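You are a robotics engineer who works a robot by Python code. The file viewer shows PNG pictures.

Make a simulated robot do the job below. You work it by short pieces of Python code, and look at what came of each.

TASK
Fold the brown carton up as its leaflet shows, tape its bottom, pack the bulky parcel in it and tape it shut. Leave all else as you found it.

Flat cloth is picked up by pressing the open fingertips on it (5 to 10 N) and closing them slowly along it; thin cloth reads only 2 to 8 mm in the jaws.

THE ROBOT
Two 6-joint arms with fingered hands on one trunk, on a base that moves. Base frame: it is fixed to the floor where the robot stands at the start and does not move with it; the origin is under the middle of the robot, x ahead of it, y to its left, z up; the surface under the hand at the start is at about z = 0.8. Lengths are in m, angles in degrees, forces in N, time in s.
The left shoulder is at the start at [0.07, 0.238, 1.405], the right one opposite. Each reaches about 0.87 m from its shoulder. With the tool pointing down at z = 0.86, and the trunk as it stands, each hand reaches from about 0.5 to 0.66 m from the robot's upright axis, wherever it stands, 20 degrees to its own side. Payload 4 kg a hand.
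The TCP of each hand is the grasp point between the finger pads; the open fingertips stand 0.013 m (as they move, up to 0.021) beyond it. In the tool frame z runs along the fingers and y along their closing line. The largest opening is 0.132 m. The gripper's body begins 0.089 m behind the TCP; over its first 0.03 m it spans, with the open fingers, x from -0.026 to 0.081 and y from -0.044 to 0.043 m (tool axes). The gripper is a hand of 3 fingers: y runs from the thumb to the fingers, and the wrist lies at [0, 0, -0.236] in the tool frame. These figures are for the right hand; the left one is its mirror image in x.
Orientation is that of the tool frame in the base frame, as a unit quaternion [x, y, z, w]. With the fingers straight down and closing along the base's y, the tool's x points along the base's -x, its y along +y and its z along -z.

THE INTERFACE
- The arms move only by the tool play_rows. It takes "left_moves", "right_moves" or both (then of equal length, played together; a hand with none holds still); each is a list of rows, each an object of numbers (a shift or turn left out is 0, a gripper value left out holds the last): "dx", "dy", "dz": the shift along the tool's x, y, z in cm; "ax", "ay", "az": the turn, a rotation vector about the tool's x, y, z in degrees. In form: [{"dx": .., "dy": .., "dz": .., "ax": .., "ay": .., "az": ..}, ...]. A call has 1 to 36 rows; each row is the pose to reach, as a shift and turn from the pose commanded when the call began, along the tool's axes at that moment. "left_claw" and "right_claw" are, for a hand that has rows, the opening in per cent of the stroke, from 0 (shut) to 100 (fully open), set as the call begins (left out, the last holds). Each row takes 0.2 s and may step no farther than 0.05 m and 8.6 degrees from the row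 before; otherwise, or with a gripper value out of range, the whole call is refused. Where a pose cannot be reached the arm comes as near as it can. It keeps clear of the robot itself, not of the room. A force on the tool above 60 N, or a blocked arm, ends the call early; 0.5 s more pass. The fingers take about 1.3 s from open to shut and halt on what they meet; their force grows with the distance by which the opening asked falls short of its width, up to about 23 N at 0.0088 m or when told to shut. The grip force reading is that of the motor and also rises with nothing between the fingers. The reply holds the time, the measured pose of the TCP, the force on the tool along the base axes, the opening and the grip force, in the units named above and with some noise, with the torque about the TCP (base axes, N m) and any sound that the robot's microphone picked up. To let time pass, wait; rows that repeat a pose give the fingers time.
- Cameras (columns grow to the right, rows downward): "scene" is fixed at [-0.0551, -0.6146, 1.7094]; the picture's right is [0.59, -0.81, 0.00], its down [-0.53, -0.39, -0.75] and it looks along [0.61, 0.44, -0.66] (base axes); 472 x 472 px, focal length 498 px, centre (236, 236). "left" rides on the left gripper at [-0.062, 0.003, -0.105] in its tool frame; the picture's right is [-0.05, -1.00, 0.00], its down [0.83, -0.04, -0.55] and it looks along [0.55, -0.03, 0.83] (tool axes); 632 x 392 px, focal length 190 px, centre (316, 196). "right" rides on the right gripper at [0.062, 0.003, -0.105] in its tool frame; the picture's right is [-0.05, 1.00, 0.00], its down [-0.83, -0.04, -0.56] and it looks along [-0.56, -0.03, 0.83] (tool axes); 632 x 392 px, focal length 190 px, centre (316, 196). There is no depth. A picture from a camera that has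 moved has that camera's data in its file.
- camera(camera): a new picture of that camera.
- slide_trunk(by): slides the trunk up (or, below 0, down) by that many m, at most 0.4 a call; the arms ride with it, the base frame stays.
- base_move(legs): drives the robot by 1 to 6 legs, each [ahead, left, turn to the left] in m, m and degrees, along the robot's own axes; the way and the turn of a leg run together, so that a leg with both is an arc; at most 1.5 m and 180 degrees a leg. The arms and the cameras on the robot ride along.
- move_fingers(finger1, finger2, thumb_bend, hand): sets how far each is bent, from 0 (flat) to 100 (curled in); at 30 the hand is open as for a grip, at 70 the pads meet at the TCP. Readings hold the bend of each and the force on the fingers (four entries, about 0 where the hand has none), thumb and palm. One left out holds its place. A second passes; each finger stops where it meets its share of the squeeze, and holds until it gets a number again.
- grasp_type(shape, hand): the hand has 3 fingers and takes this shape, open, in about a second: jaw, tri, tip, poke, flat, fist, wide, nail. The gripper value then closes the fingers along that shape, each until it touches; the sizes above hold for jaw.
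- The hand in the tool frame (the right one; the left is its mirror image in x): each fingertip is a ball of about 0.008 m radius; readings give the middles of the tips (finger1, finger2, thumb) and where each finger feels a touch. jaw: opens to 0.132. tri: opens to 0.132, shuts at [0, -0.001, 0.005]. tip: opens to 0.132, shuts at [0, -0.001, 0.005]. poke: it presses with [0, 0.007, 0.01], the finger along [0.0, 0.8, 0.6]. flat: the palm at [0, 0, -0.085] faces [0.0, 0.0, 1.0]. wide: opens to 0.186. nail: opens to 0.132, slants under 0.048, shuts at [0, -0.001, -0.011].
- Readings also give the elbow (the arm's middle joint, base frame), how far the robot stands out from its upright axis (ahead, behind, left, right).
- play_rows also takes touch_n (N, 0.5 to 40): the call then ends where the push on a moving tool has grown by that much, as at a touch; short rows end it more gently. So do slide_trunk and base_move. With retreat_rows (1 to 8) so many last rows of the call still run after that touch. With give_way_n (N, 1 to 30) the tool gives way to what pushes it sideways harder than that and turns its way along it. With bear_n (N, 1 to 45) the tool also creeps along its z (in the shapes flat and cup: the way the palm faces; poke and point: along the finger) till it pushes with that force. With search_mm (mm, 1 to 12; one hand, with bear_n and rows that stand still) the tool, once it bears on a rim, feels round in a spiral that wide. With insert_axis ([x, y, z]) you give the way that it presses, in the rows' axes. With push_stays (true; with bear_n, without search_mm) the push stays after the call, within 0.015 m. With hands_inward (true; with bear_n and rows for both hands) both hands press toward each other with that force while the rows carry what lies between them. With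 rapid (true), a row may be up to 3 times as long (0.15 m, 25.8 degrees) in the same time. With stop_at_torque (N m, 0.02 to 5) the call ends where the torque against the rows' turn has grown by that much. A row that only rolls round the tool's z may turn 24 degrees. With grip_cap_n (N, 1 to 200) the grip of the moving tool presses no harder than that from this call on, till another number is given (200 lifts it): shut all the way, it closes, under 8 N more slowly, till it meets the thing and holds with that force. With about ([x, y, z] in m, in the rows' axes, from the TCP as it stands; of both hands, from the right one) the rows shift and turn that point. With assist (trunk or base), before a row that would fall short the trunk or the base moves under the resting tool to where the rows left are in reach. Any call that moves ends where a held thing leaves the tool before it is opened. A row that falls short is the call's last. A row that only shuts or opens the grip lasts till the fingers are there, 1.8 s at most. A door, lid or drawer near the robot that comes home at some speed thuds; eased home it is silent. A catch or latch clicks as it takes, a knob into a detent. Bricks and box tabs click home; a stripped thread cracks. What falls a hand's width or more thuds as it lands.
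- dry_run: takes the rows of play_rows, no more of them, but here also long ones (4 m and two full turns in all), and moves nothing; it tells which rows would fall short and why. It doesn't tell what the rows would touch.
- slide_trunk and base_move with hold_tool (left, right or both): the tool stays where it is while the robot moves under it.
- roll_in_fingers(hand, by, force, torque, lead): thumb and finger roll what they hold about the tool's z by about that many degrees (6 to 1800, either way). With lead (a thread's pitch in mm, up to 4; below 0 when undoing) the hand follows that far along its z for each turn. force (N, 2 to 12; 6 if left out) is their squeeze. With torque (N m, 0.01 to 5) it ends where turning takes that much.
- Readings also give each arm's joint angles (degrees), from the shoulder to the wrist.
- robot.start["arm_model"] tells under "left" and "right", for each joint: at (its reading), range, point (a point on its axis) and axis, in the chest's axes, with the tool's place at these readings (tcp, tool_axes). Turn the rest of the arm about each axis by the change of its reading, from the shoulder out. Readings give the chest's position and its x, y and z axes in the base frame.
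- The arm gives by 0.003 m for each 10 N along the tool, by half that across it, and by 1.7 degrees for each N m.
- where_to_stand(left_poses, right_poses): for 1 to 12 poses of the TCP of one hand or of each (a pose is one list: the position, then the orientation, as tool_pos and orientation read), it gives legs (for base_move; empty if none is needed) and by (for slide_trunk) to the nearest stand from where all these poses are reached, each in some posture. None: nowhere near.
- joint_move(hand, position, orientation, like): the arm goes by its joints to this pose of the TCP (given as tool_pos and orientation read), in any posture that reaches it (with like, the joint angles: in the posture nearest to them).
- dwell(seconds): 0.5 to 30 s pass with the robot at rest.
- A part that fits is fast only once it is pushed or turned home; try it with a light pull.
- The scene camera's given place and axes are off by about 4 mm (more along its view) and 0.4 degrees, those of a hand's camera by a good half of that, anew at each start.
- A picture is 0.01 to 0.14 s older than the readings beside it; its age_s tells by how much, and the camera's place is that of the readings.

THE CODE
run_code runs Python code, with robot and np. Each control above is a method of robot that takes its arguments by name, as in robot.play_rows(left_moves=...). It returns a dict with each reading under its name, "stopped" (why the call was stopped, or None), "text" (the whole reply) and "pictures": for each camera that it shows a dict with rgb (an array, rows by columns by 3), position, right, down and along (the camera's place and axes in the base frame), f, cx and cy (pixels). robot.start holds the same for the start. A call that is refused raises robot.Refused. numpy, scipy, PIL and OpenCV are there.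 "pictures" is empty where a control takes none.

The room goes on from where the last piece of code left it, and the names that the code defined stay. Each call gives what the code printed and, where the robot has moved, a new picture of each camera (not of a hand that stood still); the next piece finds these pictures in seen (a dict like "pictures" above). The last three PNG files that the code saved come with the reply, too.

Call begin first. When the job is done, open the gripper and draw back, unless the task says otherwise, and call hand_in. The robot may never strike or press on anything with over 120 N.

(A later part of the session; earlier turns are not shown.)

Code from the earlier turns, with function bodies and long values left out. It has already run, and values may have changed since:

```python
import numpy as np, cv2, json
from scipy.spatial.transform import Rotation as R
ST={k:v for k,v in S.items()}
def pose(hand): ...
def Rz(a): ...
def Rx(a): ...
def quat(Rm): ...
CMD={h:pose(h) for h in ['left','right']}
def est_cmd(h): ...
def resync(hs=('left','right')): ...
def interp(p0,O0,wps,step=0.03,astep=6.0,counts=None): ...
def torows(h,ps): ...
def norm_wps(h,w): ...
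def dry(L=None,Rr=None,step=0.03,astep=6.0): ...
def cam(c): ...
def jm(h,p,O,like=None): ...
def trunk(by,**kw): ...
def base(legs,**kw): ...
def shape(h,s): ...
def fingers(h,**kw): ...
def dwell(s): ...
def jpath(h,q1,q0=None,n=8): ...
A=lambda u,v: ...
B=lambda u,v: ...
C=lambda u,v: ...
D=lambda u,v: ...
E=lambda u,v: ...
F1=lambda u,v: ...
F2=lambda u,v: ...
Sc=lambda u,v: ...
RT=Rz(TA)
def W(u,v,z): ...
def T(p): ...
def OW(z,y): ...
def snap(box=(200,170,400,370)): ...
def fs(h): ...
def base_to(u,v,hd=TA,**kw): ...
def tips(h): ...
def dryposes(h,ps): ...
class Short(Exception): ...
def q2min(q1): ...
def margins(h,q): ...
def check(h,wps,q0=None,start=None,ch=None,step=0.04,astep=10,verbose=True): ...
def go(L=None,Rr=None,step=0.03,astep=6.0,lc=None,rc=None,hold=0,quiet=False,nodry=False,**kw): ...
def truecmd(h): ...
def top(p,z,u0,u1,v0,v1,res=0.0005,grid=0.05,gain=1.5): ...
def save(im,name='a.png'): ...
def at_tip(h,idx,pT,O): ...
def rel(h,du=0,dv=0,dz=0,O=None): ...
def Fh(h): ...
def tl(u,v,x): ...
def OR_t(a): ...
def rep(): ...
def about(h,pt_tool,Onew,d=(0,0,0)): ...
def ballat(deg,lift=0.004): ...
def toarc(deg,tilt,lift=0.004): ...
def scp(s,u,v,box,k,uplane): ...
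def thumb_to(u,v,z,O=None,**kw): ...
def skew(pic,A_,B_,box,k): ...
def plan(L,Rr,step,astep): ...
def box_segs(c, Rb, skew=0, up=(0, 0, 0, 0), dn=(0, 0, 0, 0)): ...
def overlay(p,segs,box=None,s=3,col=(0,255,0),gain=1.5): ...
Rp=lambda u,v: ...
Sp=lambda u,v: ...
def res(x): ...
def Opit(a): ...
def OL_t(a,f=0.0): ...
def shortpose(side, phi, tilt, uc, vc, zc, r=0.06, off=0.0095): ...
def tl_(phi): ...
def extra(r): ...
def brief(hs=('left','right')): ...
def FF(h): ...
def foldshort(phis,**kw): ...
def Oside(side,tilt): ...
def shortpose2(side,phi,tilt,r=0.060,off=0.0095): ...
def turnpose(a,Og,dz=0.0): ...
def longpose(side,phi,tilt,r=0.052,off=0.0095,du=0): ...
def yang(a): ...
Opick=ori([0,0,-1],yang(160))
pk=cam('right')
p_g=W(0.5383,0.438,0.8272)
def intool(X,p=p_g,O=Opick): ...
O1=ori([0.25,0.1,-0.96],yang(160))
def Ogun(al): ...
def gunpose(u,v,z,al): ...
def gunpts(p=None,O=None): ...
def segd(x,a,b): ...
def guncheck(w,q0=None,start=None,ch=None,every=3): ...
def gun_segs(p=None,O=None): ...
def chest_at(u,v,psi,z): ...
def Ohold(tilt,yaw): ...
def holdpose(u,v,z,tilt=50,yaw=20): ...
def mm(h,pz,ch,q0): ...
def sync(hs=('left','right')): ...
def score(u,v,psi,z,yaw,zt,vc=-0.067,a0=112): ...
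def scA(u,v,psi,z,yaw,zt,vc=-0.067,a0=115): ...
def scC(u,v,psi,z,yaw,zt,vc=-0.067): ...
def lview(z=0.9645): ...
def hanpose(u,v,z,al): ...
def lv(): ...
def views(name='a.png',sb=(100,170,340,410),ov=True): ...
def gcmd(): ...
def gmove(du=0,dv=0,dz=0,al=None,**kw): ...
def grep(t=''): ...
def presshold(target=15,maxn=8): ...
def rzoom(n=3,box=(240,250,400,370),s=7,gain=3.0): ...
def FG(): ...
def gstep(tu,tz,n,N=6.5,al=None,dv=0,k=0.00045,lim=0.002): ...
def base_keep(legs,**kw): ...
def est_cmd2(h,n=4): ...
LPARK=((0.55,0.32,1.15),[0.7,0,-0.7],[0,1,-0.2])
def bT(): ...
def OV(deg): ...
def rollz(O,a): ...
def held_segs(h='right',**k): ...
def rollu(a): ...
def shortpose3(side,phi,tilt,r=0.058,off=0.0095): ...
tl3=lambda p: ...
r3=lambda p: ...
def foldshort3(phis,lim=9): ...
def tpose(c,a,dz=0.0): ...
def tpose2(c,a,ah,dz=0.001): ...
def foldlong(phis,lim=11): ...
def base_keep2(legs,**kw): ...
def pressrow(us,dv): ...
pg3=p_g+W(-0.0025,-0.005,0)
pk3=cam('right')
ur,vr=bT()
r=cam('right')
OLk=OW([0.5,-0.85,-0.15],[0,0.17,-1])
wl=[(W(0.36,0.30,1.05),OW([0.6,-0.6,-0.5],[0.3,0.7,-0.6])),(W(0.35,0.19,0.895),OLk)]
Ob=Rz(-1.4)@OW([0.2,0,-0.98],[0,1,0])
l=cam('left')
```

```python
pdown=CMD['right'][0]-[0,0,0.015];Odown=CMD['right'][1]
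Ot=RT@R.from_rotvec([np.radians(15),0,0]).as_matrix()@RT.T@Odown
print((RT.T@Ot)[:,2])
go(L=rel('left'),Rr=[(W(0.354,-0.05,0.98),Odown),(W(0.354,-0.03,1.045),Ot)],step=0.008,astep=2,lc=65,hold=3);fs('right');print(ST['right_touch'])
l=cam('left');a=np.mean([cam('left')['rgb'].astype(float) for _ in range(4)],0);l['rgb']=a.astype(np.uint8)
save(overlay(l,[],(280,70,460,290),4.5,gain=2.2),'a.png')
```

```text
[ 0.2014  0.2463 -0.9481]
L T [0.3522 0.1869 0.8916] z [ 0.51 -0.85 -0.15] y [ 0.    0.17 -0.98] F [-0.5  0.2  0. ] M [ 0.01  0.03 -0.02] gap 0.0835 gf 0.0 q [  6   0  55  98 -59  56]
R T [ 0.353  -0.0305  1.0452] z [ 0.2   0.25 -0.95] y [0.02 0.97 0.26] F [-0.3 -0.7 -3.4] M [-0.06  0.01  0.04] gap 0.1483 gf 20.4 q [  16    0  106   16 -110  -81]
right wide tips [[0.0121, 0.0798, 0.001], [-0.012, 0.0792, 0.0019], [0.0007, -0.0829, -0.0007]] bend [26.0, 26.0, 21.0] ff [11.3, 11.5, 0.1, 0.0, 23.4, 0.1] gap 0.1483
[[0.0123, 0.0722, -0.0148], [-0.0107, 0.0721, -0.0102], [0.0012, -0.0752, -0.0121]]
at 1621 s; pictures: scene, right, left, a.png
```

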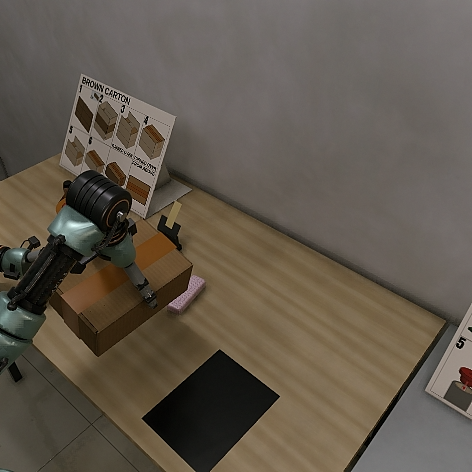

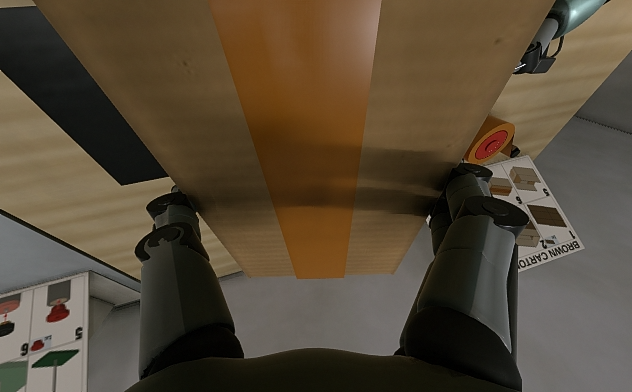

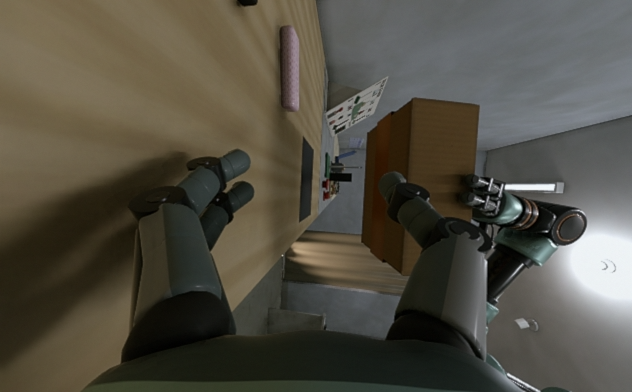

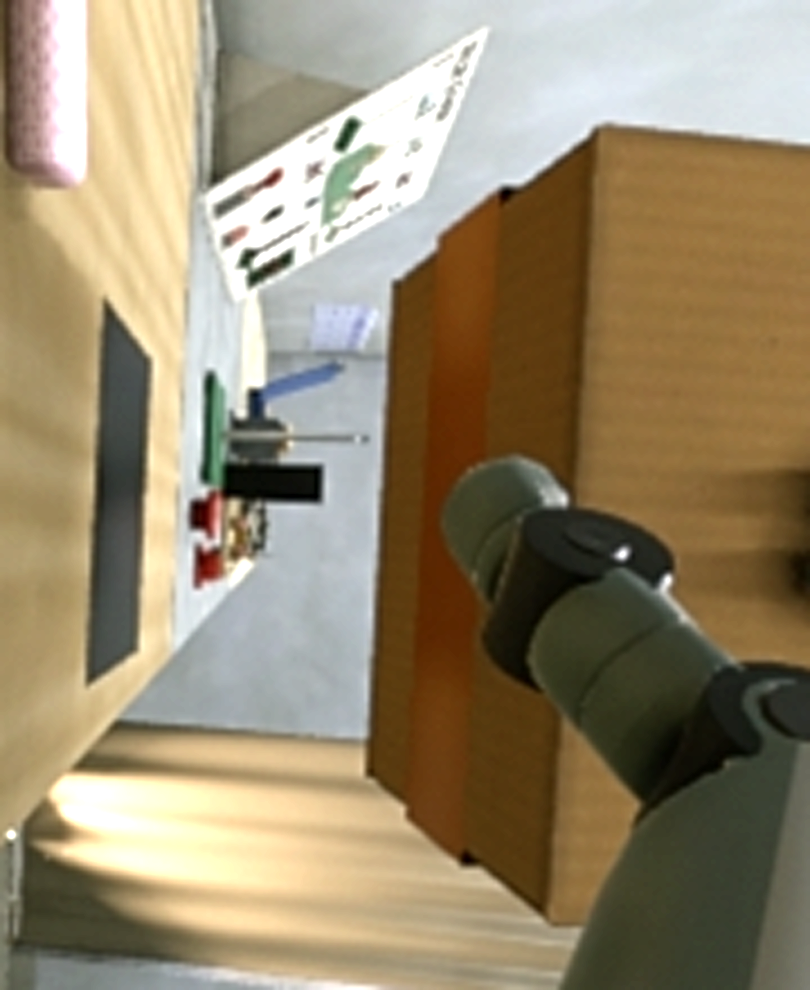

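```python
w=[(W(0.354,-0.05,1.0),Odown),(W(0.354,-0.06,0.96),Rz(30)@Odown),(W(0.354,-0.06,0.96),Rz(58)@Odown)]
check('right',w)
go(Rr=w,step=0.008,astep=2.5,hold=3);fs('right')
l=cam('left');a=np.mean([cam('left')['rgb'].astype(float) for _ in range(4)],0);l['rgb']=a.astype(np.uint8)
save(overlay(l,[],(260,70,440,290),4.5,gain=2.0),'a.png')
```

```text
right end q [  16.    2.   92.   12. -101. -145.] err 0.00 jump 13 min|q6| 98 {'body': 1, 'q6': 7}
R T [ 0.3523 -0.0598  0.9589] z [ 0.11  0.17 -0.98] y [-0.83  0.55  0.  ] F [-0.8 -0.8 -3.4] M [-0.02 -0.02  0.  ] gap 0.1476 gf 20.2 q [  15    2   93   12 -102 -144]
right wide tips [[0.0114, 0.0796, 0.0012], [-0.0124, 0.0801, 0.0019], [0.0007, -0.0829, -0.0007]] bend [25.0, 25.0, 22.0] ff [10.4, 11.8, 0.0, 0.0, 22.0, 0.0] gap 0.1476
at 1628 s; pictures: scene, right, a.png
```

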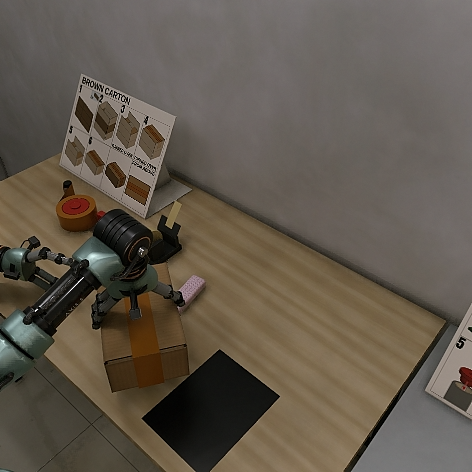

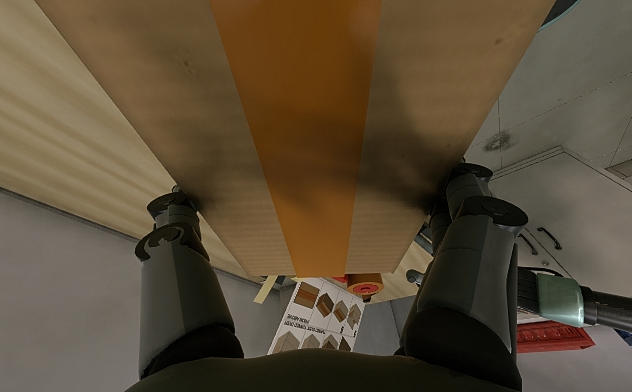

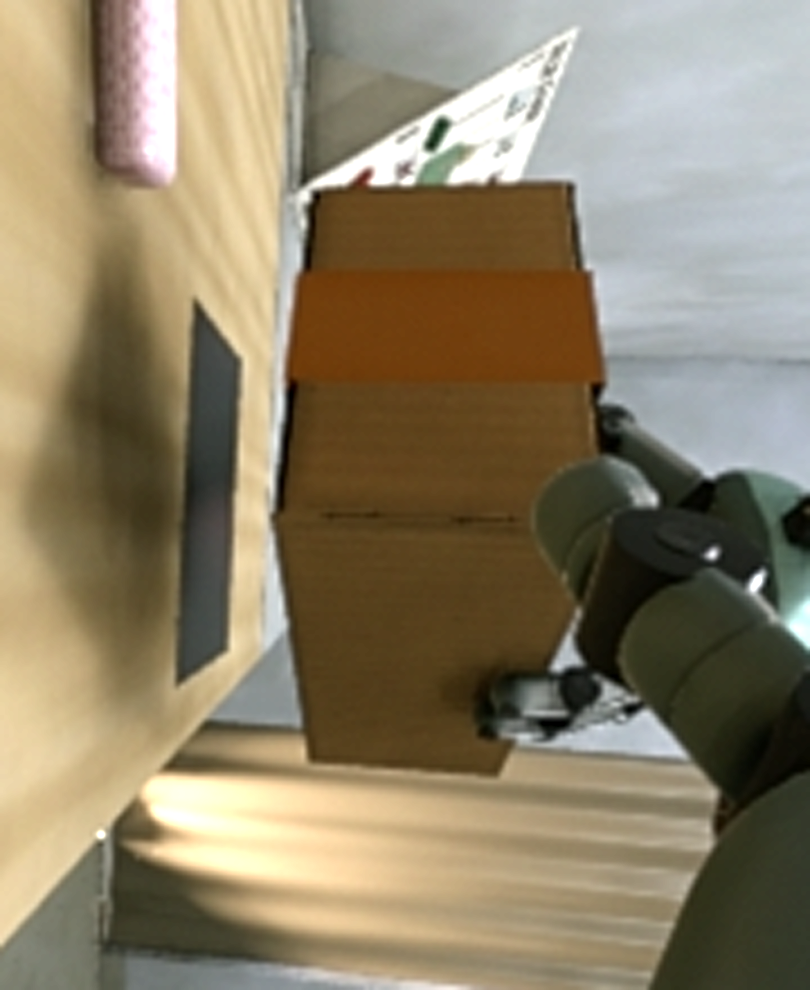

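```python
w=[(W(0.352,-0.06,0.95),Rz(28)@Odown),(W(0.352,-0.06,0.93),Odown),(W(0.352,-0.06,0.887),Odown)]
go(Rr=w,step=0.007,astep=2.5,hold=3,quiet=True);print(Fh('right'))
for k in range(9):
    go(Rr=rel('right',0,0,-0.0015),hold=3,quiet=True);print(T(pose('right')[0]),Fh('right').round(1))
    if Fh('right')[2]>0.0:break
go(Rr=rel('right'),rc=100,hold=8,grip_cap_n=200);fs('right');sync()
go(Rr=rel('right',0,0,0.06),step=0.008,quiet=True)
go(L=[rel('left',-0.01,0.04,0.09)],Rr=rel('right',0,0,0.07),step=0.015,quiet=True)
```

```text
[-0.7235  0.2378 -3.5   ]
[ 0.3507 -0.0615  0.8862] [-0.4  0.1 -4.2]
[ 0.3525 -0.062   0.8838] [-0.3 -0.4 -4. ]
[ 0.3505 -0.0608  0.8833] [-0.3  0.5 -3.8]
[ 0.3504 -0.0605  0.8828] [ 0.1  1.  -1.3]
[ 0.352  -0.0602  0.8823] [-0.9  0.9  1.8]
R T [ 0.3515 -0.0606  0.8827] z [ 0.2  -0.01 -0.98] y [ 0.02  1.   -0.  ] F [-0.3 -0.1 -0.7] M [ 0.02  0.03 -0.02] gap 0.1856 gf 0.0 q [ 10  -4  86  -5 -84 -89]
right wide tips [[0.012, 0.102, -0.0135], [-0.0119, 0.1024, -0.0127], [-0.0001, -0.1019, -0.0164]] bend [2.0, 2.0, 0.0] ff [0.0, 0.1, 0.0, 0.1, 0.0, 0.0] gap 0.1856
at 1648 s; pictures: scene, right, left
```

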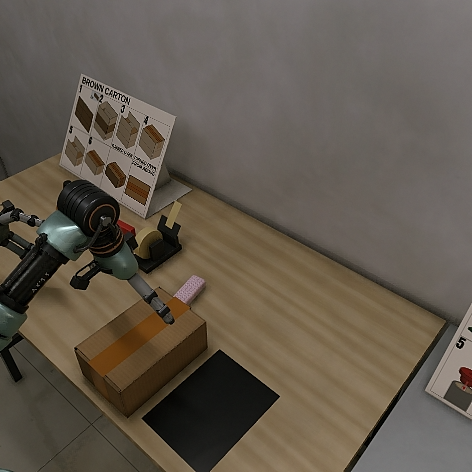

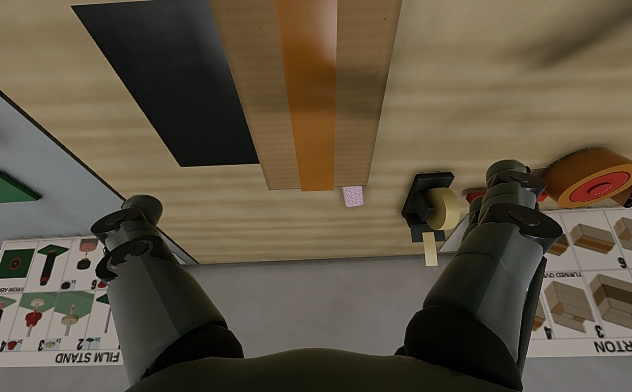

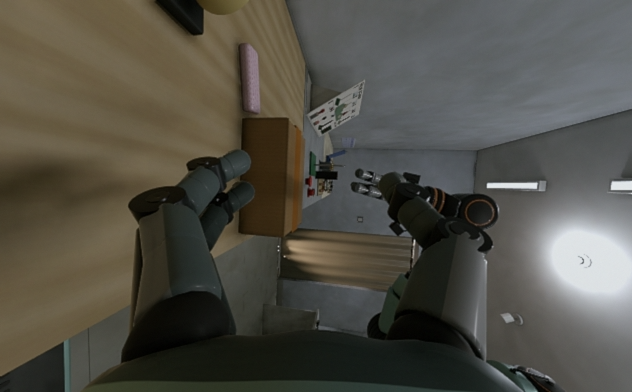

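```python
shape('right','jaw');sync()
ur,vr=bT()
go(L=[(W(0.36,0.32,1.07),OW([0.6,-0.6,-0.5],[0.3,0.7,-0.6])),(W(ur+0.55,vr+0.32,1.15),OW(LPARK[1],LPARK[2]))],Rr=[(W(ur+0.53,vr-0.25,1.08),OW([0.5,0,-0.85],[0,1,0])),(W(ur+0.55,vr-0.32,1.15),OW([0.7,0,-0.7],[0,1,0.2]))],lc=100,rc=100,step=0.025)
base([[-0.22,0,0]]);dwell(5);fs('left');fs('right')
s=cam('scene');s0=robot.start['pictures']['scene']
save(np.hstack([overlay(s0,[],(0,60,472,472),2,gain=1.4),overlay(s,[],(0,60,472,472),2,gain=1.4)]),'a.png')
print([l for l in ST['text'].split('\n') if 'stops so far' in l])
```

```text
L T [0.3796 0.4705 1.1494] z [ 0.71 -0.   -0.71] y [-0.1   0.99 -0.1 ] F [-0.1  0.7  0.7] M [-0.    0.02 -0.01] gap 0.1307 gf 0.0 q [  4  34 128  24 -82 118]
R T [ 0.3809 -0.1688  1.1492] z [ 0.71  0.   -0.71] y [0.1  0.99 0.1 ] F [ 0.3 -0.3  1.2] M [ 0.   -0.03 -0.01] gap 0.1308 gf 0.0 q [  5  31 127  24 -83 -64]
L T [0.1619 0.4725 1.149 ] z [ 0.71  0.   -0.71] y [-0.1   0.99 -0.1 ] F [1.2 0.2 0. ] M [ 0.04 -0.01  0.04] gap 0.1307 gf 0.0 q [  4  33 128  24 -82 118]
R T [ 0.1649 -0.1653  1.1495] z [ 0.71  0.   -0.71] y [0.09 0.99 0.1 ] F [ 0.5 -1.1  0.1] M [0.   0.   0.01] gap 0.1308 gf 0.1 q [  5  31 127  24 -83 -64]
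[-0.365, 0.1843, -5.4]
left jaw tips [[-0.0127, 0.0738, 0.0049], [0.0117, 0.0734, 0.006], [0.0001, -0.075, 0.0045]] bend [30.0, 30.0, 31.0] ff [0.1, 0.0, 0.0, 0.0, 0.0, 0.0] gap 0.1307
right jaw tips [[0.0114, 0.0734, 0.0047], [-0.0129, 0.0737, 0.0055], [0.0007, -0.0742, 0.0039]] bend [30.0, 30.0, 31.0] ff [0.1, 0.1, 0.1, 0.0, 0.0, 0.0] gap 0.1308
[]
at 1660 s; pictures: scene, right, left, a.png
```

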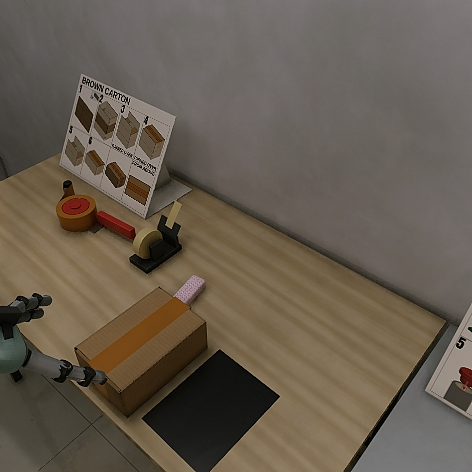

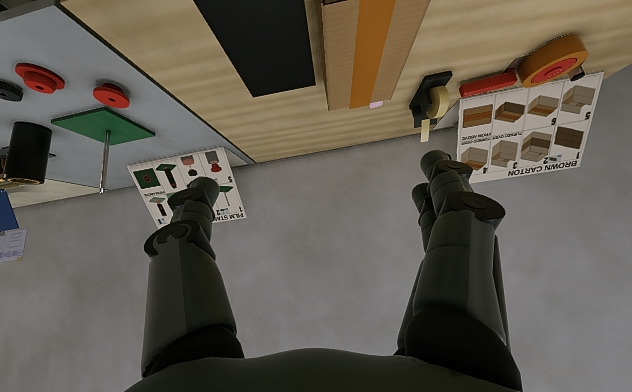

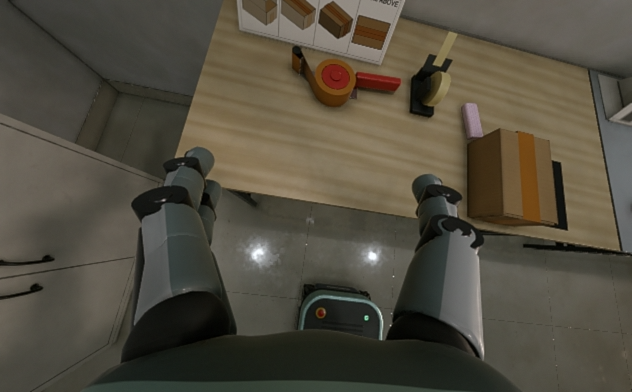

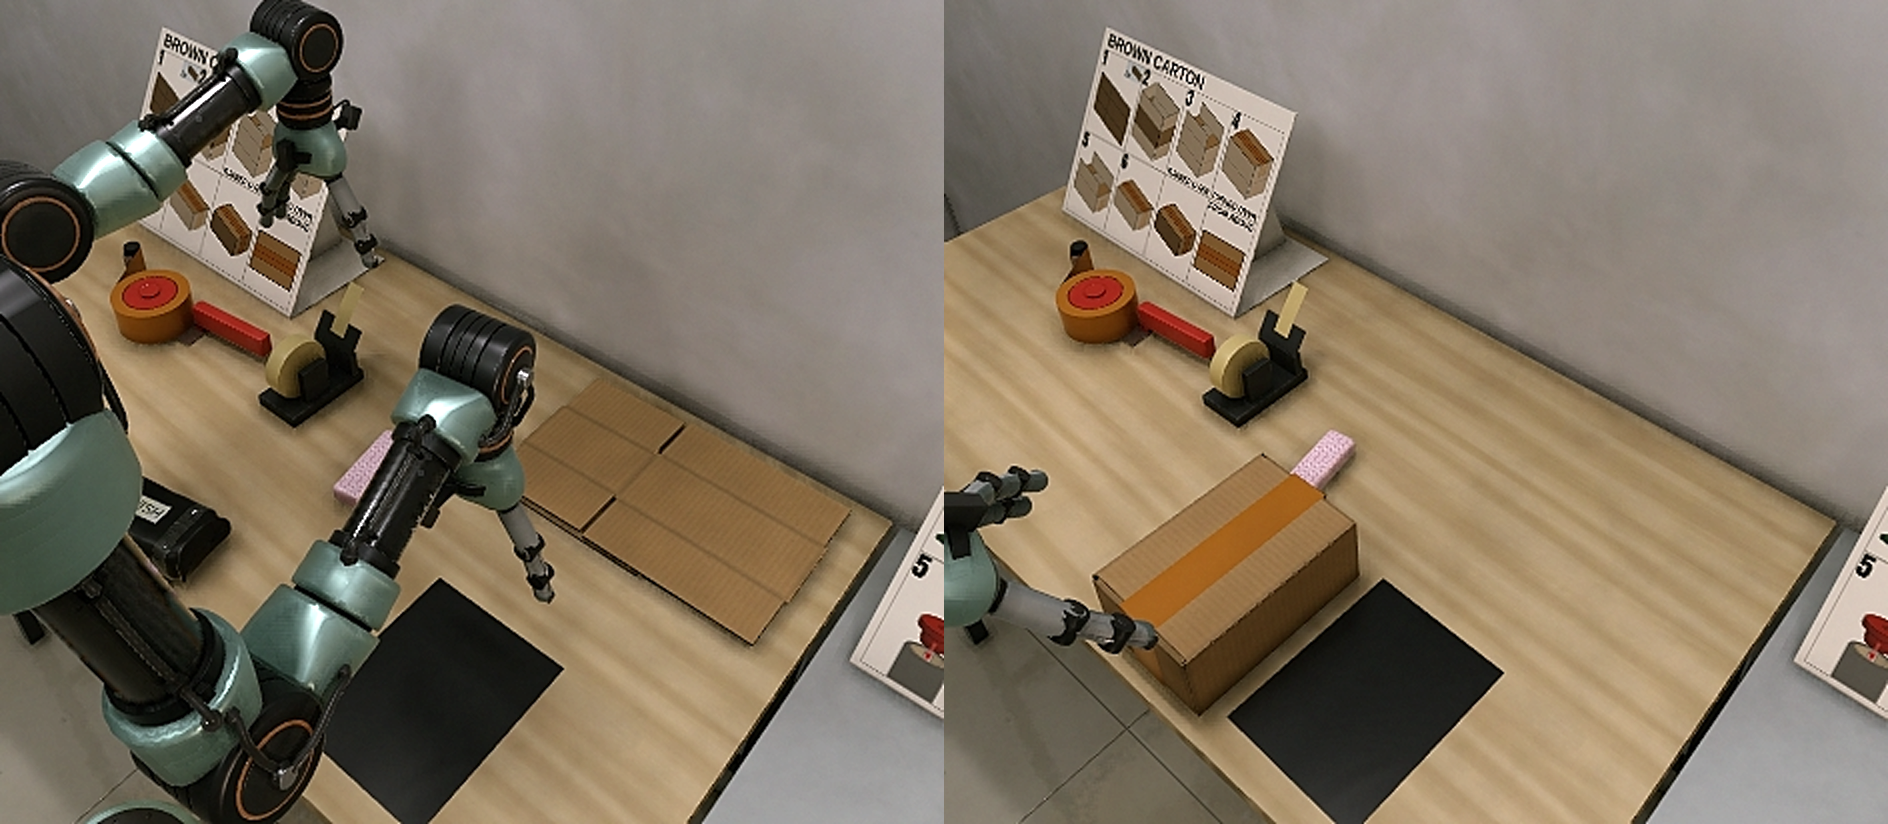

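Request:
hand_in()

```text
Handed in.
```

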